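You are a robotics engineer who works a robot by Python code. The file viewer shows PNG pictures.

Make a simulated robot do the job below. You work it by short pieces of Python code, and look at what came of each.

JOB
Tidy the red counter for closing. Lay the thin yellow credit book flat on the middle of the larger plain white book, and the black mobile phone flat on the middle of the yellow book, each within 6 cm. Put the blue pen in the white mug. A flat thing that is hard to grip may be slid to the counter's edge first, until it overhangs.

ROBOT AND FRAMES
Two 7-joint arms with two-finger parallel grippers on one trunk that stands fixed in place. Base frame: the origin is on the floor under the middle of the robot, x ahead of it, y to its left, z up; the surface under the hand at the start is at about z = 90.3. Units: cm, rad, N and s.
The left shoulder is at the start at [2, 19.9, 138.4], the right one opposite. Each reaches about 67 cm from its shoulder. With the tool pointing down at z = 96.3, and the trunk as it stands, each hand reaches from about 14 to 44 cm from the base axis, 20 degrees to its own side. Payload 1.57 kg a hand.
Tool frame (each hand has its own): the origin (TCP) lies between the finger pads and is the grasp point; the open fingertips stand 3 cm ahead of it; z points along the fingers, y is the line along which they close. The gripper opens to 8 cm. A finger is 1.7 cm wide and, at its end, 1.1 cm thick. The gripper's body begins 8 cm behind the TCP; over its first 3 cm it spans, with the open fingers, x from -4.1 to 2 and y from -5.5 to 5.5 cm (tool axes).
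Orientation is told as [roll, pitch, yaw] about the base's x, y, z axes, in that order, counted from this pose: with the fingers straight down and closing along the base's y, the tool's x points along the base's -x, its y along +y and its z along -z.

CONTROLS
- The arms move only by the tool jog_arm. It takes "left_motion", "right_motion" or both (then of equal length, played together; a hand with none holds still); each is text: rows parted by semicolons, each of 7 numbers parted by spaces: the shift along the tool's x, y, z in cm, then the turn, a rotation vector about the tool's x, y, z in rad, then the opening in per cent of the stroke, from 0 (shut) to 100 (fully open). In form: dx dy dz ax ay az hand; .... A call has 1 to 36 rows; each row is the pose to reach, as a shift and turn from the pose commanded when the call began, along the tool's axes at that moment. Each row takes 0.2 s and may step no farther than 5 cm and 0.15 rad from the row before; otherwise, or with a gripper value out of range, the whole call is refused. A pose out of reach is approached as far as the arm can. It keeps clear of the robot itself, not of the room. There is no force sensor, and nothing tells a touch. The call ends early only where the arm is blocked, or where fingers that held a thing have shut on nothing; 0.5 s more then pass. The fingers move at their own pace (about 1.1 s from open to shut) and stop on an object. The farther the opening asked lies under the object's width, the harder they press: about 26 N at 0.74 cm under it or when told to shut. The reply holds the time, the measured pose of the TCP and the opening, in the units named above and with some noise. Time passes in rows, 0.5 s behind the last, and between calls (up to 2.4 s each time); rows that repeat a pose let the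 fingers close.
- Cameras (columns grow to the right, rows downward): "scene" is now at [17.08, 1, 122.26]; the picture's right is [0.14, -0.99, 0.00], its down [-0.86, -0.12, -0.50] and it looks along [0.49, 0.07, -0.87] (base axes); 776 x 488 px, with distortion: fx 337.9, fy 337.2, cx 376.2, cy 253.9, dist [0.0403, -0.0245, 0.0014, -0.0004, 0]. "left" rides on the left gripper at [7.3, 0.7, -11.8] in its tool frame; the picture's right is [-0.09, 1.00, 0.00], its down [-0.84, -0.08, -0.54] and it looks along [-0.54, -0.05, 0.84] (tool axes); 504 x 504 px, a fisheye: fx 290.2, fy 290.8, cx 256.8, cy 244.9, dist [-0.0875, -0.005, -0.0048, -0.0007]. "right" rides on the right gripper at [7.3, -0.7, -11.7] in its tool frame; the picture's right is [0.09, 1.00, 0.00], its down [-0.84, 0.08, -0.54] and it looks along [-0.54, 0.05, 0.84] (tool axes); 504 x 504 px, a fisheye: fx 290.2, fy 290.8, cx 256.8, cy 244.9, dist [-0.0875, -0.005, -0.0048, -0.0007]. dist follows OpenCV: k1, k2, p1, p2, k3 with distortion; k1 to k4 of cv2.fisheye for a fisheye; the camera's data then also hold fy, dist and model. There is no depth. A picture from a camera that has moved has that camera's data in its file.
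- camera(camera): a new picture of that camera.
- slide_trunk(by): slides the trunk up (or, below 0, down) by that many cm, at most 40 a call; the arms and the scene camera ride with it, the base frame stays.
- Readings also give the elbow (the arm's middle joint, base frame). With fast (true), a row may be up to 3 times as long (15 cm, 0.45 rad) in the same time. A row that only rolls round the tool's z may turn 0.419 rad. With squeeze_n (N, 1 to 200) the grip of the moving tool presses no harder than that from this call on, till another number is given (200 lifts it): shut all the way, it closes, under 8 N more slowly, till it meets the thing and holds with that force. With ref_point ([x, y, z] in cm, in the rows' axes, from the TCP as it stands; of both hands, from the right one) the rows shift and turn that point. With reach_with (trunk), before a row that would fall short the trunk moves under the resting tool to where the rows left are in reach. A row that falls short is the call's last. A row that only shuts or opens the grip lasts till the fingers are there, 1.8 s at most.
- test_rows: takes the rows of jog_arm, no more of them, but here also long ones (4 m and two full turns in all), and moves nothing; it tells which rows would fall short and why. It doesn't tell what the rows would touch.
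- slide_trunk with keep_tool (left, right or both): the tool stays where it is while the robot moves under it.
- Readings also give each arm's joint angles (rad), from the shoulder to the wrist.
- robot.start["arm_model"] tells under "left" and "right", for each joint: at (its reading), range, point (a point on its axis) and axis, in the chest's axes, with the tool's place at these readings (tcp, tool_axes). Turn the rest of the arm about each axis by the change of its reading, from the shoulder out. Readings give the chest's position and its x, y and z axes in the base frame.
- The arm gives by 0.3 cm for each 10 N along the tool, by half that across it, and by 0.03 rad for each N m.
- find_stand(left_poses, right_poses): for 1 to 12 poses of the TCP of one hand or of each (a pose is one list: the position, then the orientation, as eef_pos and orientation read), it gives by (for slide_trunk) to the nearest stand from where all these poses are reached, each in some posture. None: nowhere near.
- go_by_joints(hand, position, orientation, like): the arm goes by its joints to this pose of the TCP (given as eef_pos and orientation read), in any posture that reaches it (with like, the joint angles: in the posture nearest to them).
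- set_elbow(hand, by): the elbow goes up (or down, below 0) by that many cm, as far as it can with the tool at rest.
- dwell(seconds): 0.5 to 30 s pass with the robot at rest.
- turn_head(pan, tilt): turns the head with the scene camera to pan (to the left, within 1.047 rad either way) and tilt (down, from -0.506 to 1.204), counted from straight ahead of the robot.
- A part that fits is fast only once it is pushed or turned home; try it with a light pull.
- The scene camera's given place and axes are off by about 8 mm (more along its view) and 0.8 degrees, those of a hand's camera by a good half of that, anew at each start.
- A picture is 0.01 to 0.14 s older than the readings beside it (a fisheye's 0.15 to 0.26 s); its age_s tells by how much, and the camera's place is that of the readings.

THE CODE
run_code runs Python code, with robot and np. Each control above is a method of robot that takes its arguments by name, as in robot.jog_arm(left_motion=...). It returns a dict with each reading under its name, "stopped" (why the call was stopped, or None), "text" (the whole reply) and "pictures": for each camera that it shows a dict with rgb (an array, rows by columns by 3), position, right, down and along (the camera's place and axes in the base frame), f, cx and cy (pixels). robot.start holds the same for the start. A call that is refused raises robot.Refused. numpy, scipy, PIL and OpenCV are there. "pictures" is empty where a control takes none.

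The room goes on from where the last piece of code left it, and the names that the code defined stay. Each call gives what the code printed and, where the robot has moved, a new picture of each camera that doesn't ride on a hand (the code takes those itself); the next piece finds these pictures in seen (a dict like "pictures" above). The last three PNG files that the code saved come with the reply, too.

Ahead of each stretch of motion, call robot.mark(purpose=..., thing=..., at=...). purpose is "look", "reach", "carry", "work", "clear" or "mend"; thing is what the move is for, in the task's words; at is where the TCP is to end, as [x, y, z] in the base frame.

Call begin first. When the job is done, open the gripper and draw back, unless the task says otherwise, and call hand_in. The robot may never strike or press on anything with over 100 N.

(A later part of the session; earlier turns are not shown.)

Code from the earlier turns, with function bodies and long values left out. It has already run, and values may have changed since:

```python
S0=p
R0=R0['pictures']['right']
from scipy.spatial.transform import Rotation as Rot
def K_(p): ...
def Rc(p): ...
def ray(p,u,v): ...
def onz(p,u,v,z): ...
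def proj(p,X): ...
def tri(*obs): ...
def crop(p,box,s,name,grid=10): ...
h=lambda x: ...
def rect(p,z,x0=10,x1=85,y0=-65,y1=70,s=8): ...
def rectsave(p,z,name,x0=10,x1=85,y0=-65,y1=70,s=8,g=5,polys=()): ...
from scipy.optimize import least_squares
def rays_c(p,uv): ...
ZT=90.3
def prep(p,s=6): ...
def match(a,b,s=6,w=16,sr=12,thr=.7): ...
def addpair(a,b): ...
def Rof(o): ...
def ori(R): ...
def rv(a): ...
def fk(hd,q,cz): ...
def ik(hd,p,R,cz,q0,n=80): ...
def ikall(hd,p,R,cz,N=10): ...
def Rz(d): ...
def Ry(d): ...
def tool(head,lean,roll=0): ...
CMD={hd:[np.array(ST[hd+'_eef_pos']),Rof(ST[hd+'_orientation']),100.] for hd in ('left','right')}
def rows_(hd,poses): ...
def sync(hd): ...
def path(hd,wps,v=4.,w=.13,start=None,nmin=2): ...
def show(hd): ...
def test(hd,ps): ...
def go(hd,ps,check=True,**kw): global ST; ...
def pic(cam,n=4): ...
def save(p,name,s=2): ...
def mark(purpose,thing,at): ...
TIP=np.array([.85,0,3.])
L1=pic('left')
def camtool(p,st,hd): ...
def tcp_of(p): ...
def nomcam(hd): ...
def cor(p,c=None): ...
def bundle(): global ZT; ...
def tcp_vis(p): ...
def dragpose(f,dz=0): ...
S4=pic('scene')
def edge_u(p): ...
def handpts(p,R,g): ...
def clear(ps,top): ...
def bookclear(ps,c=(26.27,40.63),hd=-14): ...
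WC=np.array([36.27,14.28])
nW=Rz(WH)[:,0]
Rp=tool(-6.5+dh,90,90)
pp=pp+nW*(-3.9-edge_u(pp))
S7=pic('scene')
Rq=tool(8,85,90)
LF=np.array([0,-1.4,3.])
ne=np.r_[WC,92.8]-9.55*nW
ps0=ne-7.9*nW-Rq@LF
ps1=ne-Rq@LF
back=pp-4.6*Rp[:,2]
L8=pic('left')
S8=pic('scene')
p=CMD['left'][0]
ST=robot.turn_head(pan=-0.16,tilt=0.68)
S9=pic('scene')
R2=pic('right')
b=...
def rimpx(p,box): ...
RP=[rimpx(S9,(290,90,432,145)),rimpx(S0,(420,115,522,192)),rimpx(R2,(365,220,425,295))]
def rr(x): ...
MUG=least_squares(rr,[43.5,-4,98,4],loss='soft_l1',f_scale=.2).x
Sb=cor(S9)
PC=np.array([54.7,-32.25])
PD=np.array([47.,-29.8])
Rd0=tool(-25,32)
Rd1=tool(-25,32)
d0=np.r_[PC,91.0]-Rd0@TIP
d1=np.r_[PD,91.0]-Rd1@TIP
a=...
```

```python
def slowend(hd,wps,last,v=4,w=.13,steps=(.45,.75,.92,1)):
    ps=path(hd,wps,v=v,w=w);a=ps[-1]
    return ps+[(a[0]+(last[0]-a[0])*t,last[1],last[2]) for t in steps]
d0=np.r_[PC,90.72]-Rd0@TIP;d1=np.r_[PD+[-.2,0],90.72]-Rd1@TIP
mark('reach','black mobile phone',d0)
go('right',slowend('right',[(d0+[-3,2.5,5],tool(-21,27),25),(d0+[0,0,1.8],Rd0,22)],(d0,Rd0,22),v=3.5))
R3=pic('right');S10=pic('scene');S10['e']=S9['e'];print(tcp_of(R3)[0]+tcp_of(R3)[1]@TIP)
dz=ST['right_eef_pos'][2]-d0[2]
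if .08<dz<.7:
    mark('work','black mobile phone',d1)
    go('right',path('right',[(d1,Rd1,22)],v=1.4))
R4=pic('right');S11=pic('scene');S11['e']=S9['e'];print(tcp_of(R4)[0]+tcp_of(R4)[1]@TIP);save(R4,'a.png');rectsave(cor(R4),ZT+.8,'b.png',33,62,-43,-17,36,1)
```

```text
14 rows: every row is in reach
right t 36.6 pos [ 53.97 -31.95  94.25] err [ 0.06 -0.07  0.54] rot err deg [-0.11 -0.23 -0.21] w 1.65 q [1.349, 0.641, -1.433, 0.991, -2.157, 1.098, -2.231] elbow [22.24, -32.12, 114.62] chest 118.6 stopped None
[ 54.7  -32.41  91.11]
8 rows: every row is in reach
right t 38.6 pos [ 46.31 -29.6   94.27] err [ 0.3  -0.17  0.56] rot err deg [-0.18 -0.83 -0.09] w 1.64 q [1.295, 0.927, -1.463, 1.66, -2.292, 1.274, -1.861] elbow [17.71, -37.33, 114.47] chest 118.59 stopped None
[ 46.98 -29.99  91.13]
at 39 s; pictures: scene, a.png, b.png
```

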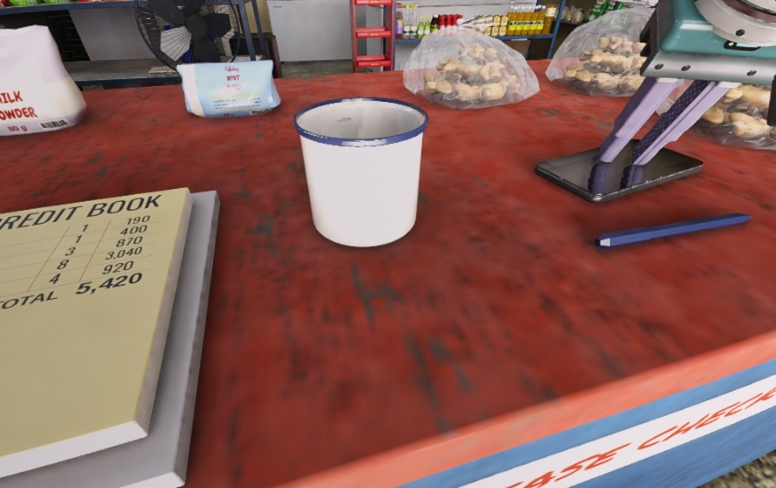

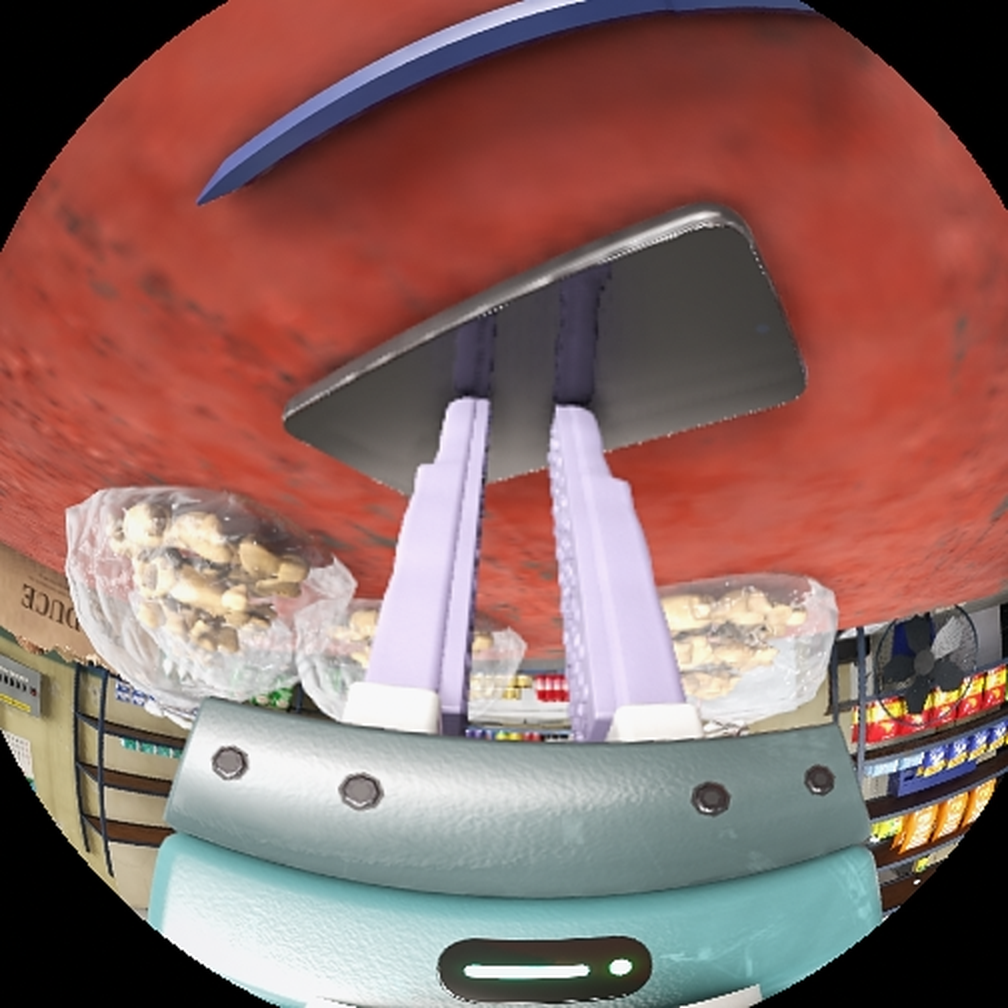

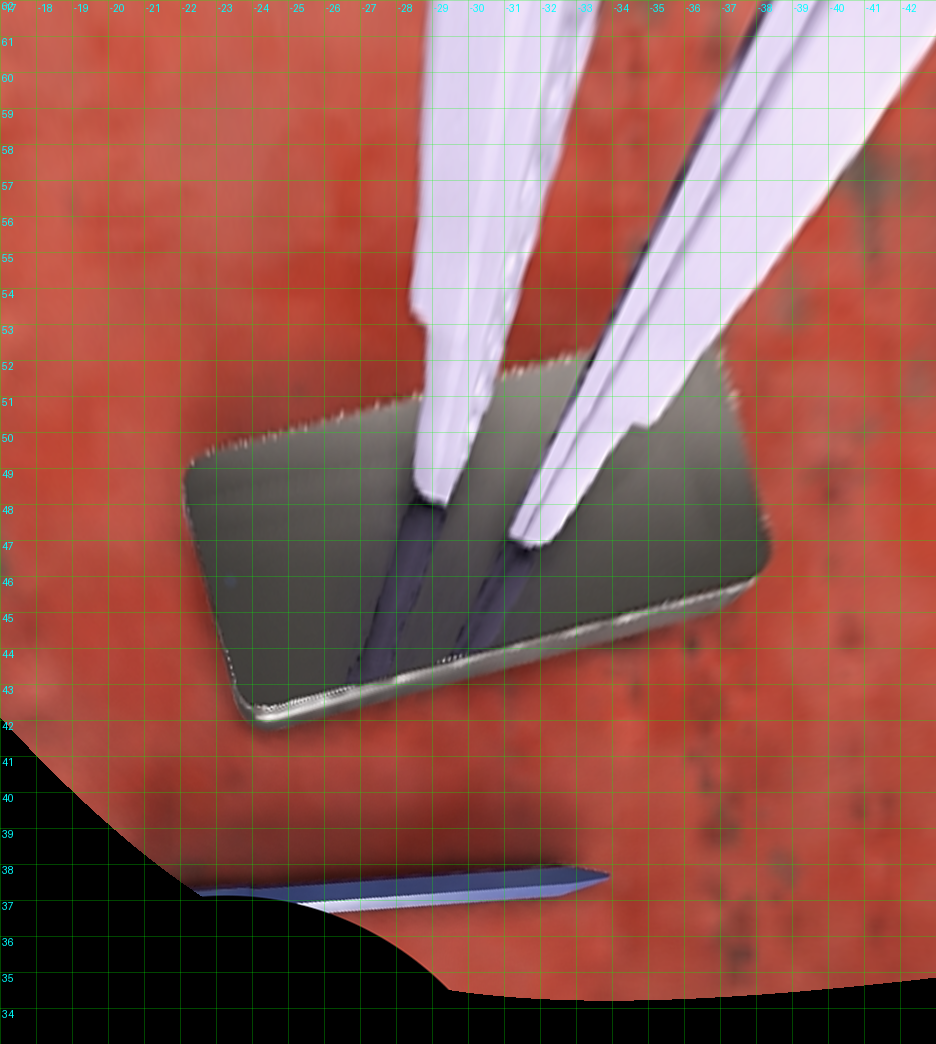

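```python
PH=-75.4;PD=np.array([47.1,-29.95]);LEAN=24
def grip_pose(c,hd,z):
    R=tool(hd,LEAN);return np.r_[c,z]-.3*Rz(hd)[:,0]-R@TIP,R
g,Rg=grip_pose(PD,PH,90.45)
mark('reach','black mobile phone',g)
Rm=tool(-50,27)
go('right',path('right',[(d1+[0,0,1.6],tool(-27,32),22),(np.r_[PD,93.3]-Rm@TIP,Rm,100),(g+[0,0,1.7],Rg,100)],v=2,w=.135))
```

```text
9 rows: every row is in reach
right t 40.9 pos [ 46.9  -29.18  95.43] err [-0.01  0.05  0.19] rot err deg [ 0.03 -0.15 -0.05] w 7.99 q [1.389, 0.496, -1.382, 1.0, -2.169, 1.662, -1.353] elbow [23.75, -29.22, 115.05] chest 118.59 stopped None
at 41 s; pictures: scene
```

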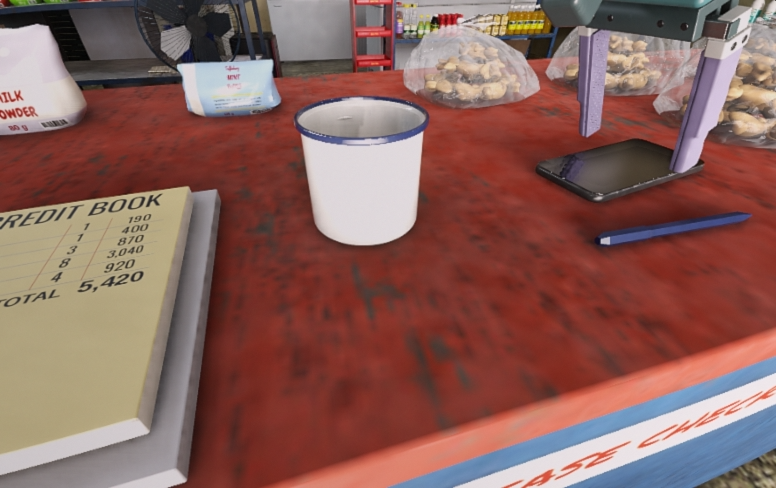

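```python
R5=pic('right');S12=pic('scene');S12['e']=S9['e']
for a,b in [(R5,S0),(R5,R2),(S12,S9),(R5,S12)]: addpair(a,b)
bundle()
x,Rx=tcp_vis(R5);print('vis',x,x+Rx@TIP,'read',tcp_of(R5)[0],'cmd',CMD['right'][0],np.degrees(Rot.from_matrix(Rx@Rg.T).as_rotvec()))
polys=[[x+Rx@[a,s*b,3] for a,b in ((.85,4),(.85,5.1),(-.85,5.1),(-.85,4))] for s in (1,-1)]
save(R5,'a.png');rectsave(cor(R5),ZT+.8,'b.png',38,56,-41,-19,50,1,polys);crop(S12,(500,90,740,260),6,'c.png')
```

```text
matches 3
matches 3
matches 111
matches 9
scene [-0.02 -0.31  1.33] [-0.24  0.29  0.75] sd [0.07 0.08 0.1 ]
left [-0.04 -0.12  0.09] [0.1  0.11 0.22] sd [0.05 0.05 0.11]
right [-0.02 -0.16  0.4 ] [-0.01 -0.39  0.02] sd [0.05 0.05 0.1 ]
    scene [ 17.08   1.   122.26] [ 0.06 -0.01 -0.  ] [ 0.05  0.   -0.01]
    left [ 30.8   14.36 138.73] [0.05 0.03 0.06] [ 0.04 -0.06  0.11]
    right [ 29.27 -17.26 137.81] [0.01 0.19 0.07] [ 0.03 -0.05 -0.08]
    left [ 30.91  14.37 118.89] [-0.07 -0.01 -0.06] [ 0.05 -0.09  0.09]
    right [ 29.25 -17.09 117.84] [ 0.01 -0.01  0.05] [ 0.02 -0.05 -0.01]
    scene [ 17.08   1.   102.4 ] [ 0.08  0.02 -0.04] [-0.01  0.03  0.  ]
    left [ 34.4   43.18 105.33] [-0.16 -0.14  0.24] [0.02 0.2  0.08]
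    scene [ 16.18   8.14 108.47] [-0.06 -0.02 -0.03] [-0.   -0.01 -0.03]
    scene [ 16.25   8.2  108.1 ] [-0.02  0.   -0.01] [-0.    0.01 -0.01]
    left [ 19.58  32.37 103.02] [-0.18 -0.04 -0.12] [ 0.14 -0.13 -0.07]
    left [ 31.93  40.97 102.87] [ 0.21  0.02 -0.04] [-0.03  0.17 -0.28]
    scene [ 19.25  -1.47 105.35] [-0.02 -0.03  0.02] [ 0.01  0.01 -0.02]
    right [ 29.25 -17.11 117.82] [ 0.02 -0.    0.01] [ 0.01 -0.01 -0.01]
    scene [ 19.25  -1.48 105.57] [-0.02 -0.01 -0.  ] [-0.   -0.01 -0.02]
    right [ 43.15 -18.31 103.09] [ 0.04  0.02 -0.06] [0.05 0.05 0.06]
ZT 89.9802347670561 0.1074959798914061 [0.11 0.11 0.11 0.12 0.12 0.13 0.17 0.2  0.28 0.2  0.45 0.26 0.46 0.1
 0.18 0.18 0.06 0.09 0.32 0.27 0.17 0.13 0.27 0.65 0.1  0.23 0.07 0.41
 0.69 0.56]
vis [ 46.77 -29.19  95.26] [ 46.89 -29.62  92.18] read [ 46.73 -29.22  95.34] cmd [ 46.91 -29.23  95.24] [ 0.03 -0.09  0.03]
at 41 s; pictures: a.png, b.png, c.png
```

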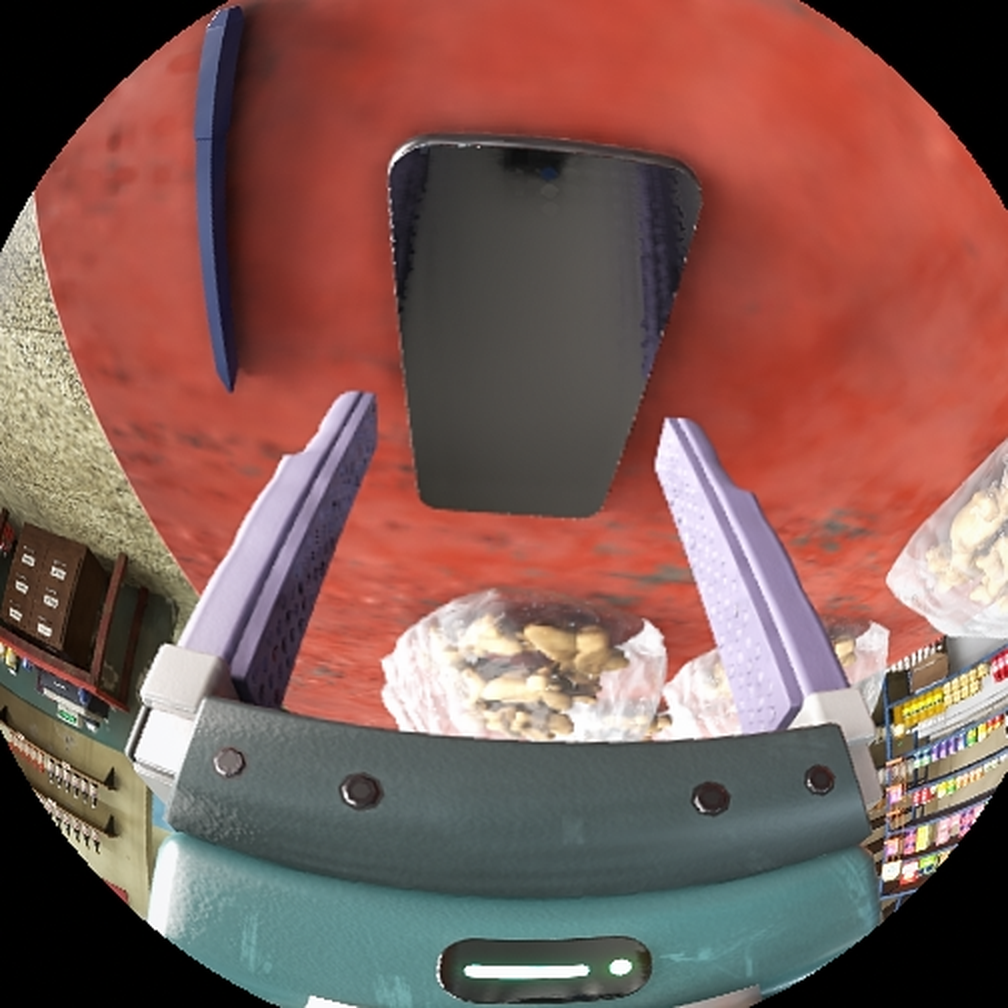

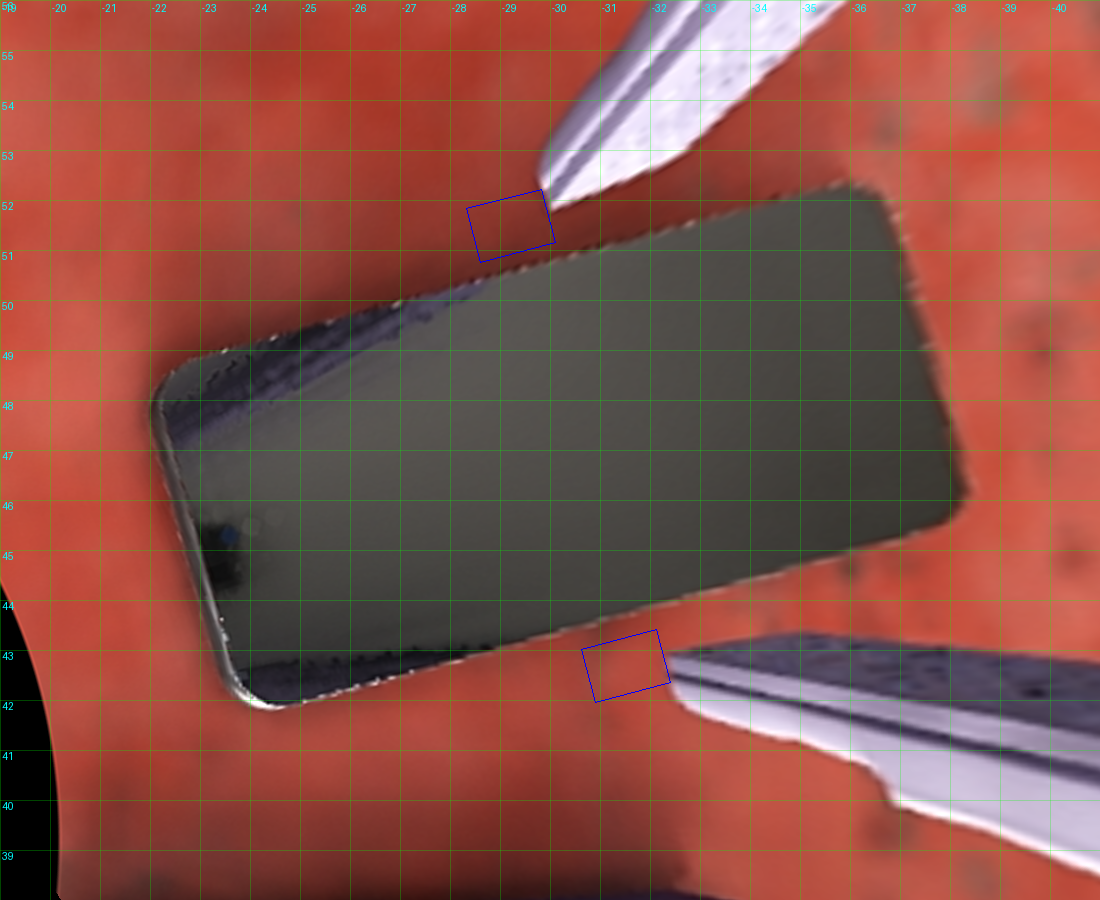

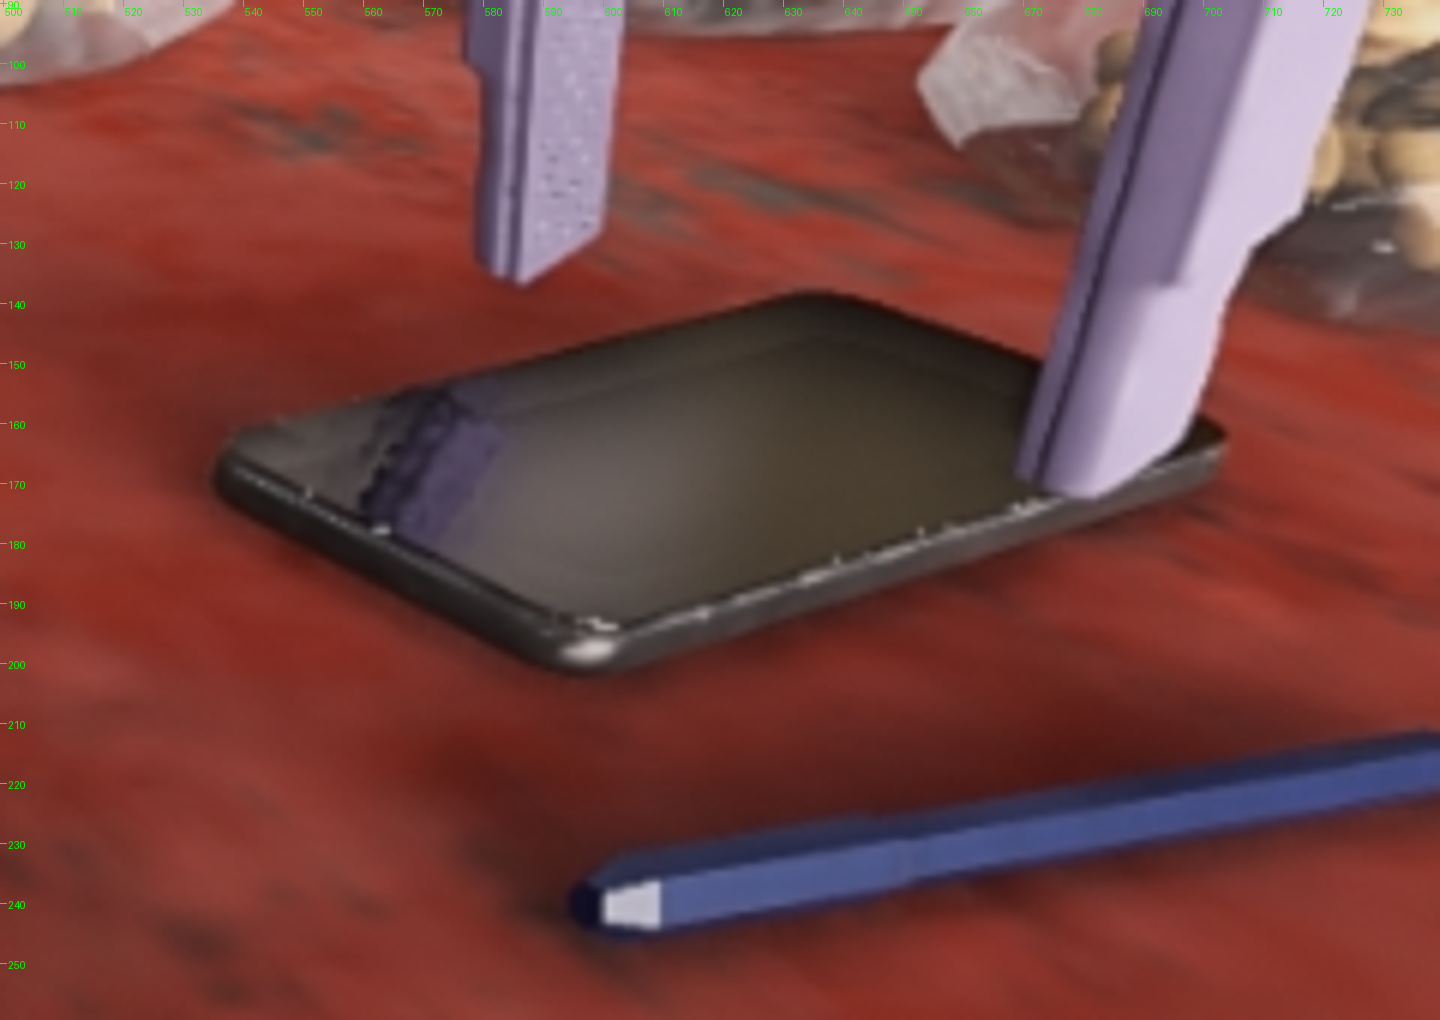

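```python
g=CMD['right'][0]+[.06,-.03,-1.95];p=CMD['right'][0]
go('right',[(p+(g-p)*t,Rg,100) for t in (.3,.65,.9,1)]+[(g,Rg,75)])
if 6.6<ST['right_width']<7.5:
    mark('carry','black mobile phone',[36,13.8,95.8])
    go('right',path('right',[(g+[0,0,1.5],Rg,75),(g+[-.7,.5,4.5],Rg,75)],v=1.5))
R6=pic('right');S13=pic('scene');S13['e']=S12['e'];save(R6,'a.png');crop(S13,(500,50,776,260),5,'c.png')
```

```text
5 rows: every row is in reach
right t 42.7 pos [ 46.86 -29.37  93.29] err [-0.11 -0.11  0.  ] rot err deg [-0.1  -0.08 -0.04] w 7.22 q [1.353, 0.48, -1.396, 0.96, -2.182, 1.611, -1.354] elbow [23.93, -28.74, 114.09] chest 118.59 stopped None
5 rows: every row is in reach
right t 44.1 pos [ 46.16 -28.84  97.88] err [-0.11 -0.08  0.09] rot err deg [-0.02 -0.17  0.01] w 7.28 q [1.435, 0.532, -1.374, 1.094, -2.142, 1.74, -1.326] elbow [23.59, -29.69, 116.05] chest 118.58 stopped None
at 44 s; pictures: scene, a.png, c.png
```

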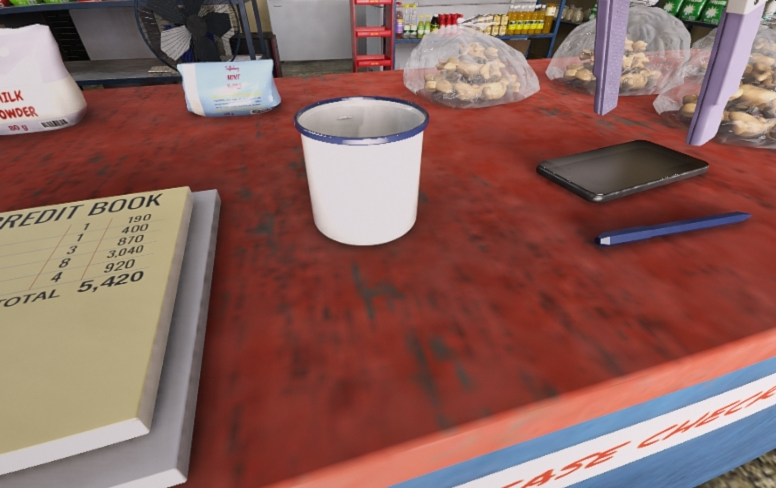

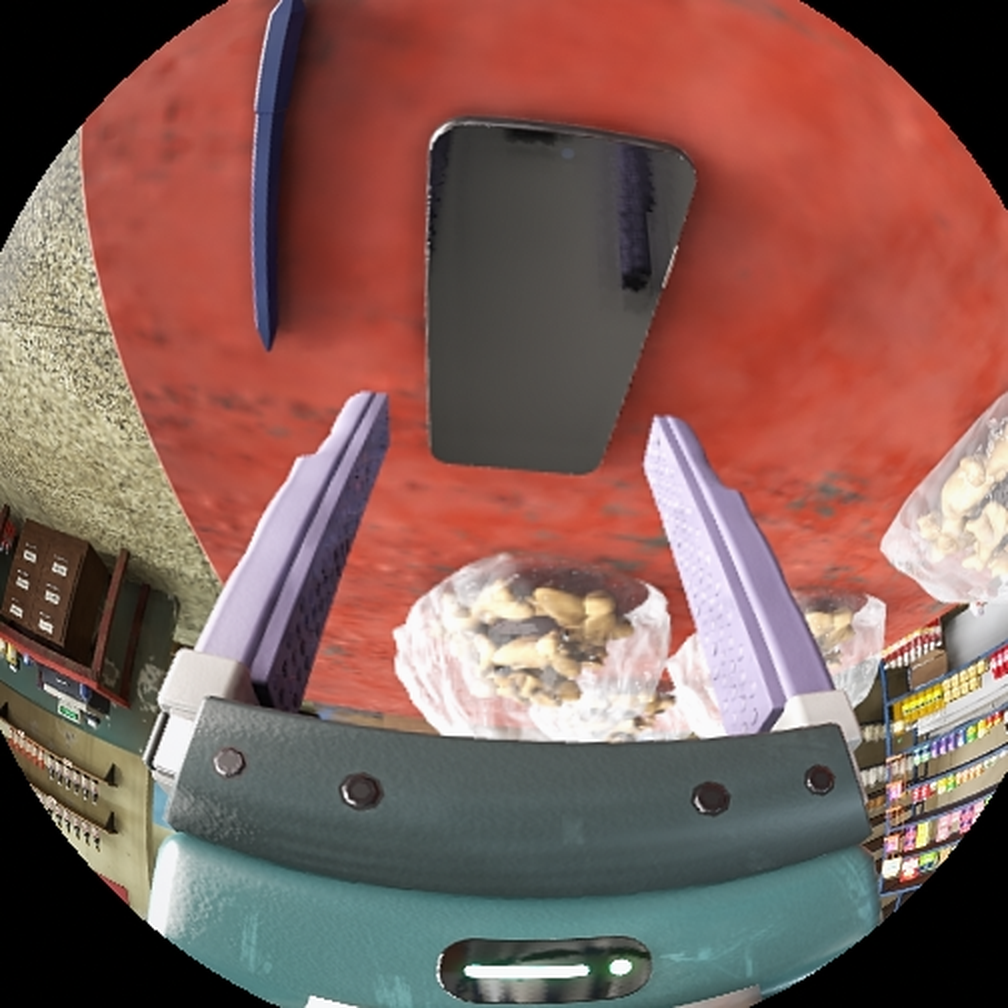

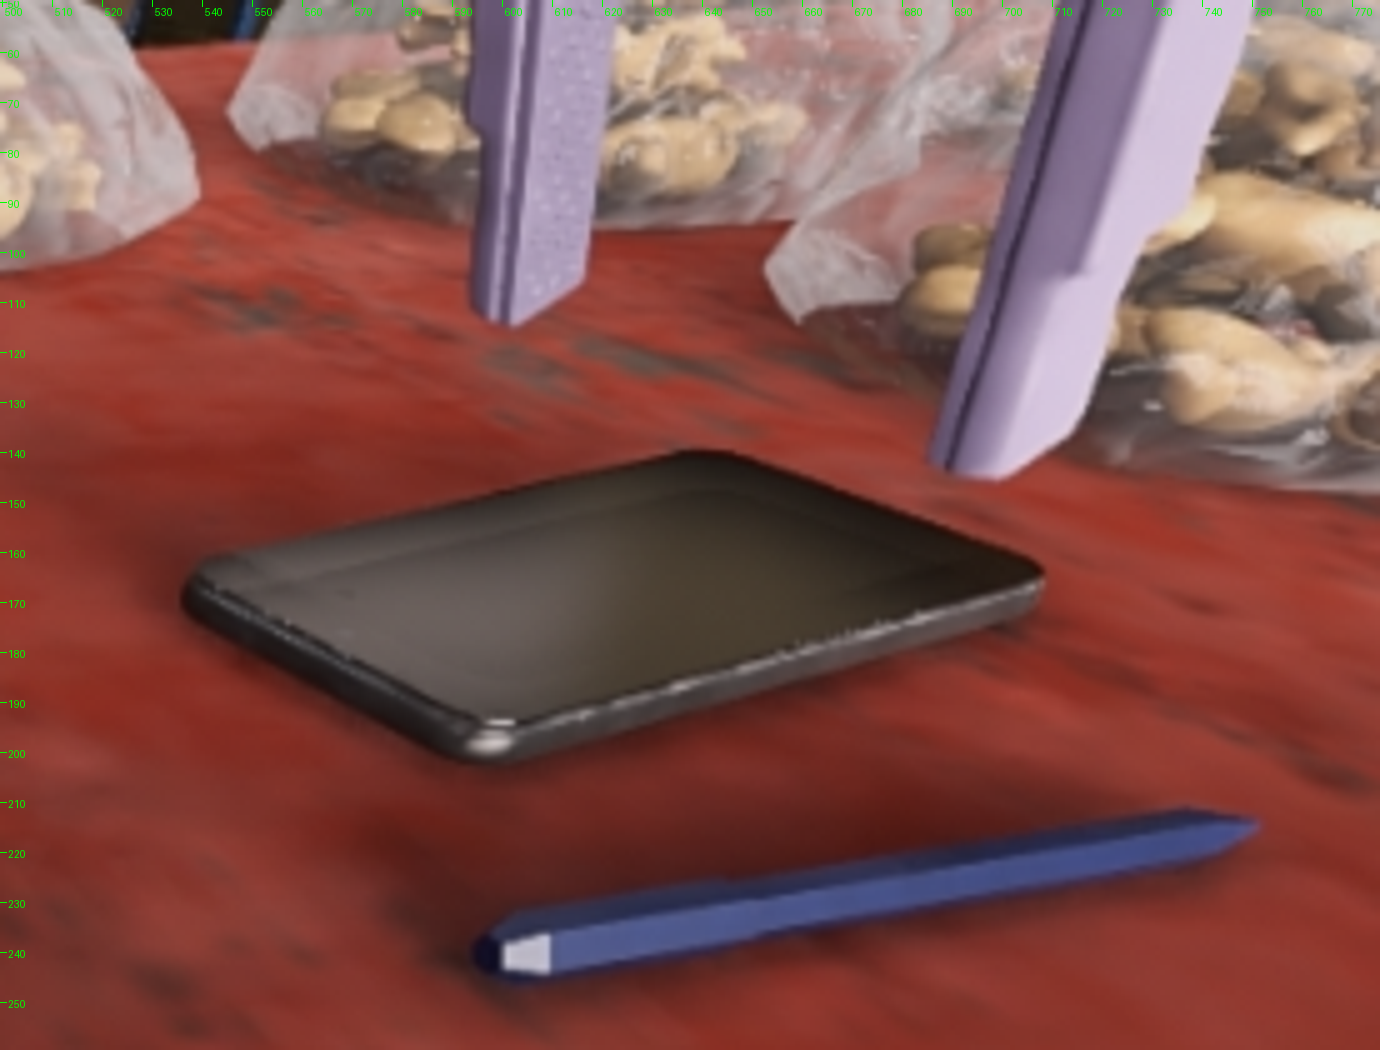

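```python
print(ST['text'])
R7=pic('right');x,Rx=tcp_vis(R7);print(x,CMD['right'][0],CMD['right'][2])
print(np.abs(R7['rgb'].astype(int)-R6['rgb']).mean())
xg=x+g-CMD['right'][0]
polys=[[xg+Rx@[a,s*b,3] for a,b in ((.85,4),(.85,5.1),(-.85,5.1),(-.85,4))] for s in (1,-1)]
save(R7,'a.png');rectsave(cor(R7),ZT+.8,'b.png',38,56,-41,-19,50,1,polys)
```

```text
time_s: 44.1
left_eef_pos: [14.05, 29.97, 95.97]
left_orientation: [1.484, -0.002, -1.483]
left_width: 7.77
left_joint angles: [-0.485, 1.424, -1.478, 2.283, -1.758, -1.826, 0.712]
left_elbow: [-0.51, 43.42, 113.15]
right_eef_pos: [46.16, -28.84, 97.88]
right_orientation: [0.003, -0.42, -1.317]
right_width: 7.28
right_joint angles: [1.435, 0.532, -1.374, 1.094, -2.142, 1.74, -1.326]
right_elbow: [23.59, -29.69, 116.05]
right joints allow a turn about the tool's z of: [4.538, -1.745]
trunk travel left (down, up): [-55.9, 68.1]
chest position: [-0.11, 0.0, 118.58]
chest axes: [[1.0, 0.0, 0.0], [0.0, 1.0, 0.0], [0.0, 0.0, 1.0]]
head pan, tilt: [-0.159, 0.681]
[ 46.11 -28.86  97.74] [ 46.27 -28.76  97.79] 75.0
2.6250866087175613
at 44 s; pictures: a.png, b.png
```

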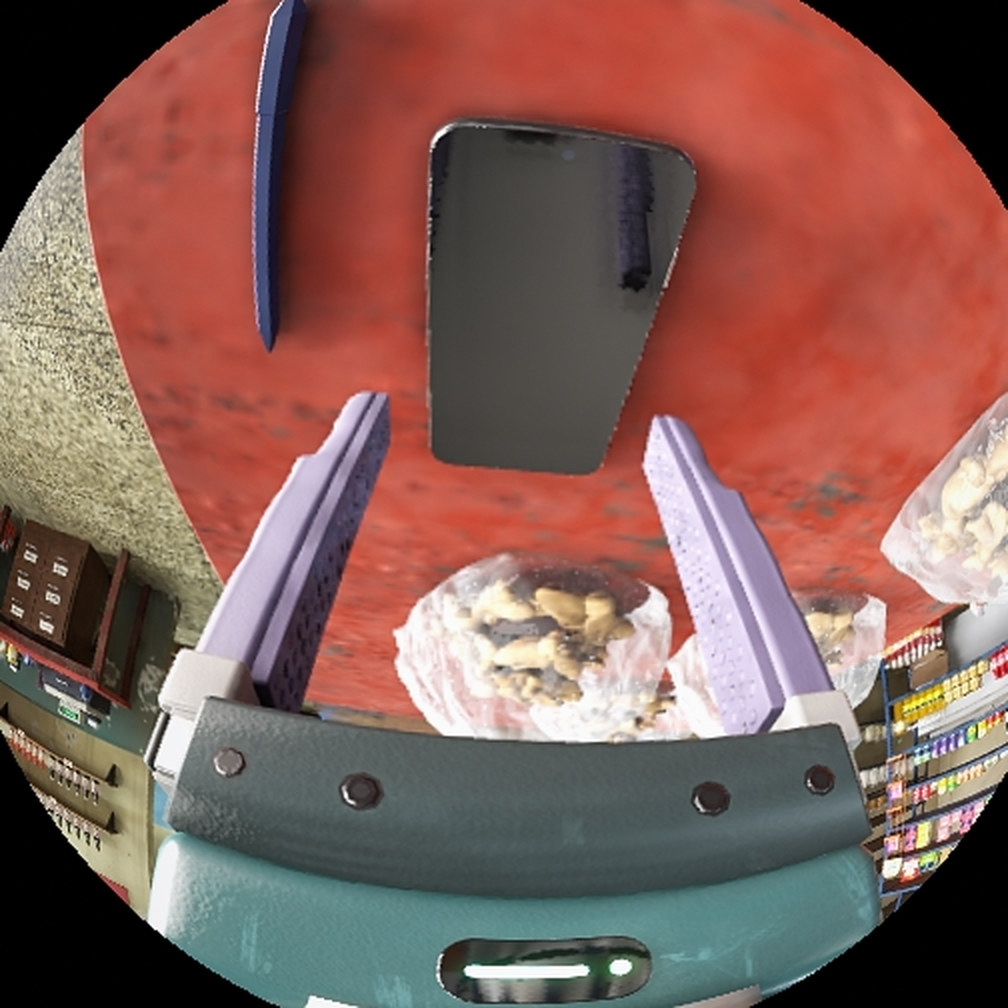

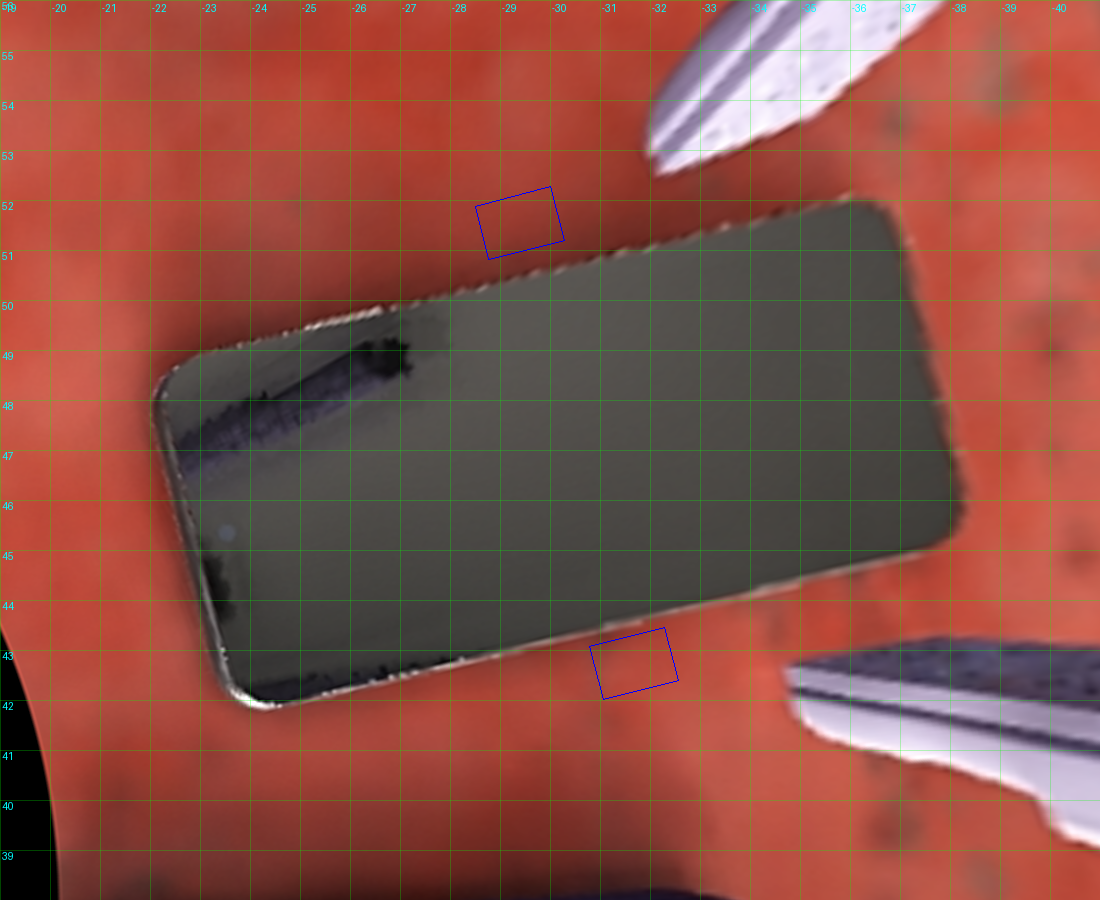

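```python
Rg=tool(-76.4,LEAN);g=g+[-.13,-.03,0]
mark('mend','black mobile phone',g)
ps=path('right',[(g+[0,0,2.4],Rg,100),(g+[0,0,1.4],Rg,100),(g,Rg,100)],v=.9,start=(CMD['right'][0],CMD['right'][1],100))
go('right',ps)
Sa=pic('scene');crop(Sa,(520,110,720,240),7,'b.png')
if ST['right_width']>7.8 and ST['right_eef_pos'][2]-g[2]<.35:
    go('right',[(g,Rg,0)],check=False)
R8=pic('right');S14=pic('scene');save(R8,'a.png');crop(S14,(520,110,720,240),7,'c.png')
```

```text
7 rows: every row is in reach
right t 46.3 pos [ 46.81 -29.34  93.33] err [-0.03 -0.05  0.04] rot err deg [-0.01 -0.   -0.26] w 8.0 q [1.358, 0.475, -1.403, 0.946, -2.171, 1.613, -1.34] elbow [23.85, -28.35, 114.21] chest 118.59 stopped None
right t 47.4 pos [ 46.84 -29.35  93.33] err [-0.   -0.06  0.04] rot err deg [-0.01 -0.   -0.26] w 7.24 q [1.36, 0.473, -1.403, 0.941, -2.171, 1.613, -1.342] elbow [24.38, -28.44, 114.26] chest 118.59 stopped None
at 47 s; pictures: scene, b.png, a.png, c.png
```

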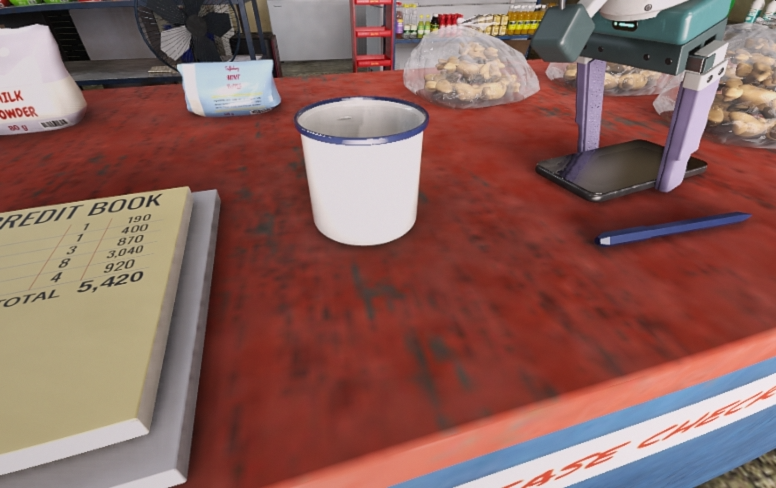

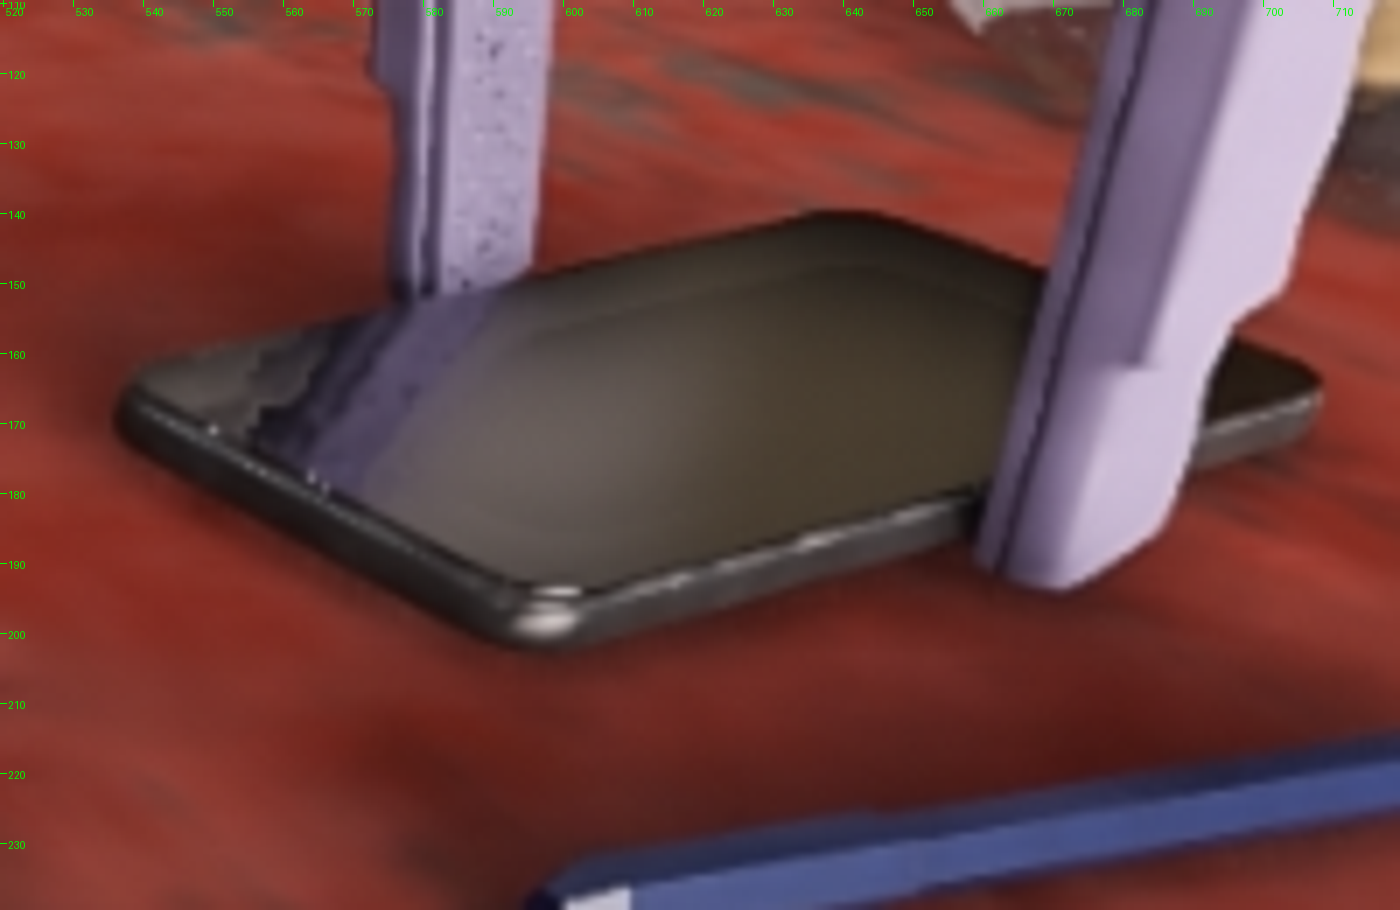

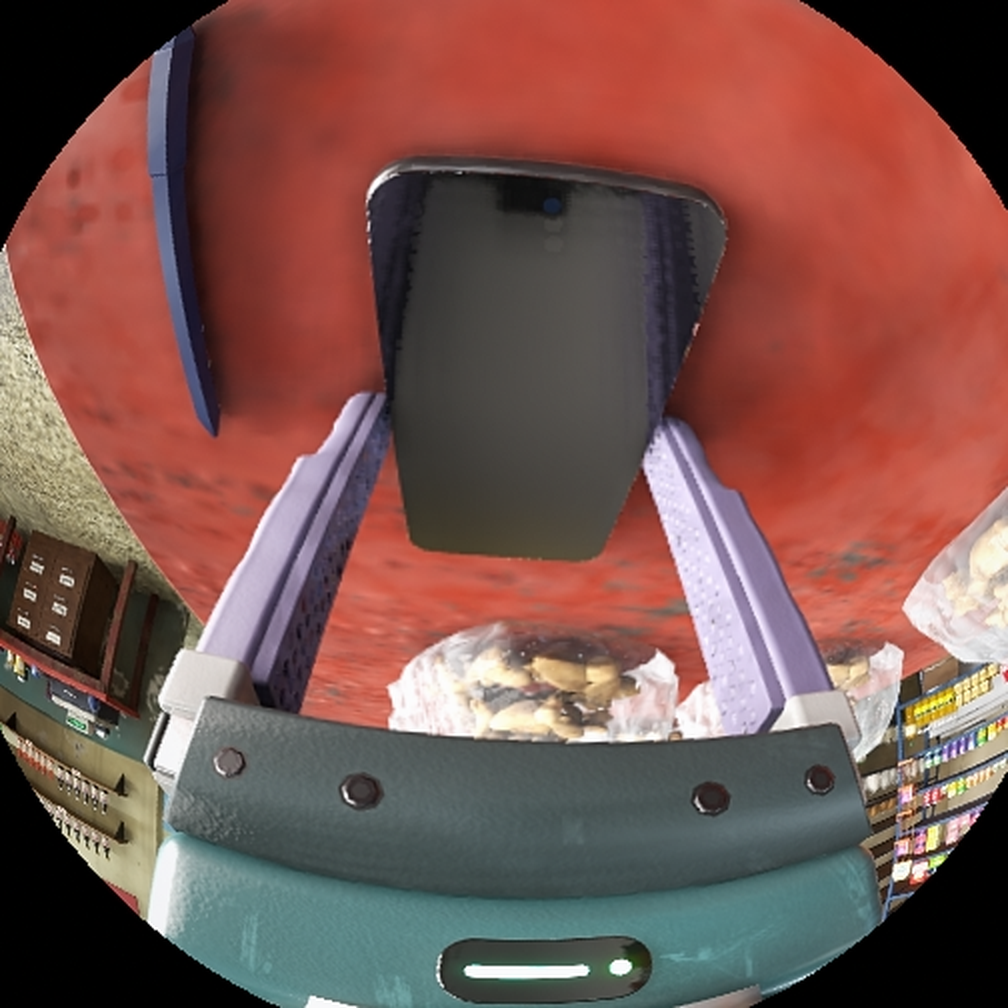

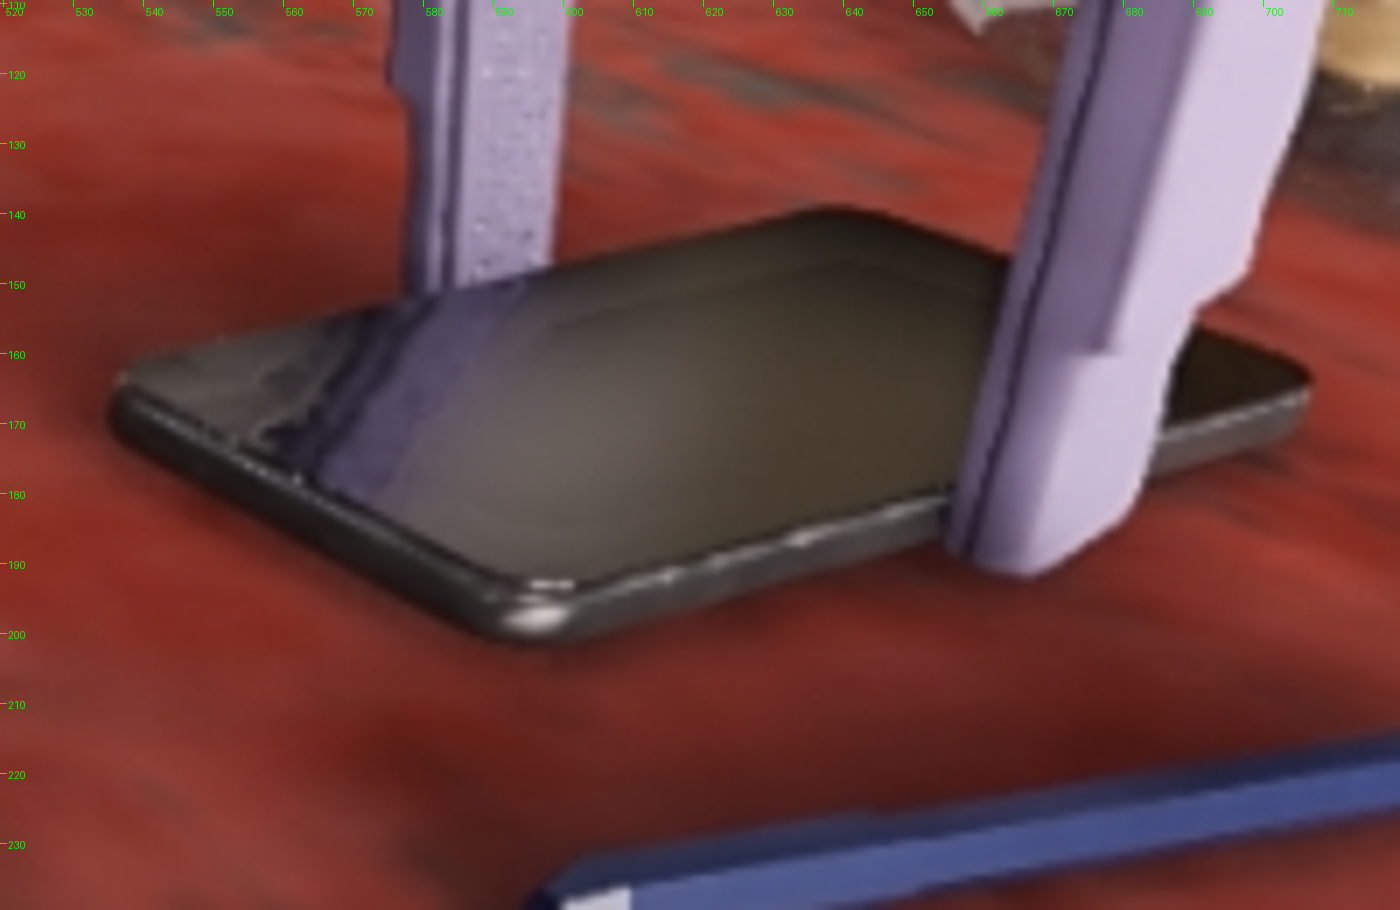

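```python
mark('carry','black mobile phone',[36,13.8,95.8])
go('right',path('right',[(g+[0,0,2.5],Rg,0)],v=1.0))
R9=pic('right');S15=pic('scene');save(R9,'a.png');crop(S15,(520,80,740,230),6,'c.png')
```

```text
5 rows: every row is in reach
right t 48.9 pos [ 46.9  -29.24  95.85] err [0.06 0.05 0.06] rot err deg [ 0.1   0.03 -0.26] w 7.24 q [1.408, 0.487, -1.393, 0.972, -2.154, 1.67, -1.351] elbow [24.15, -28.99, 115.27] chest 118.58 stopped None
at 49 s; pictures: scene, a.png, c.png
```

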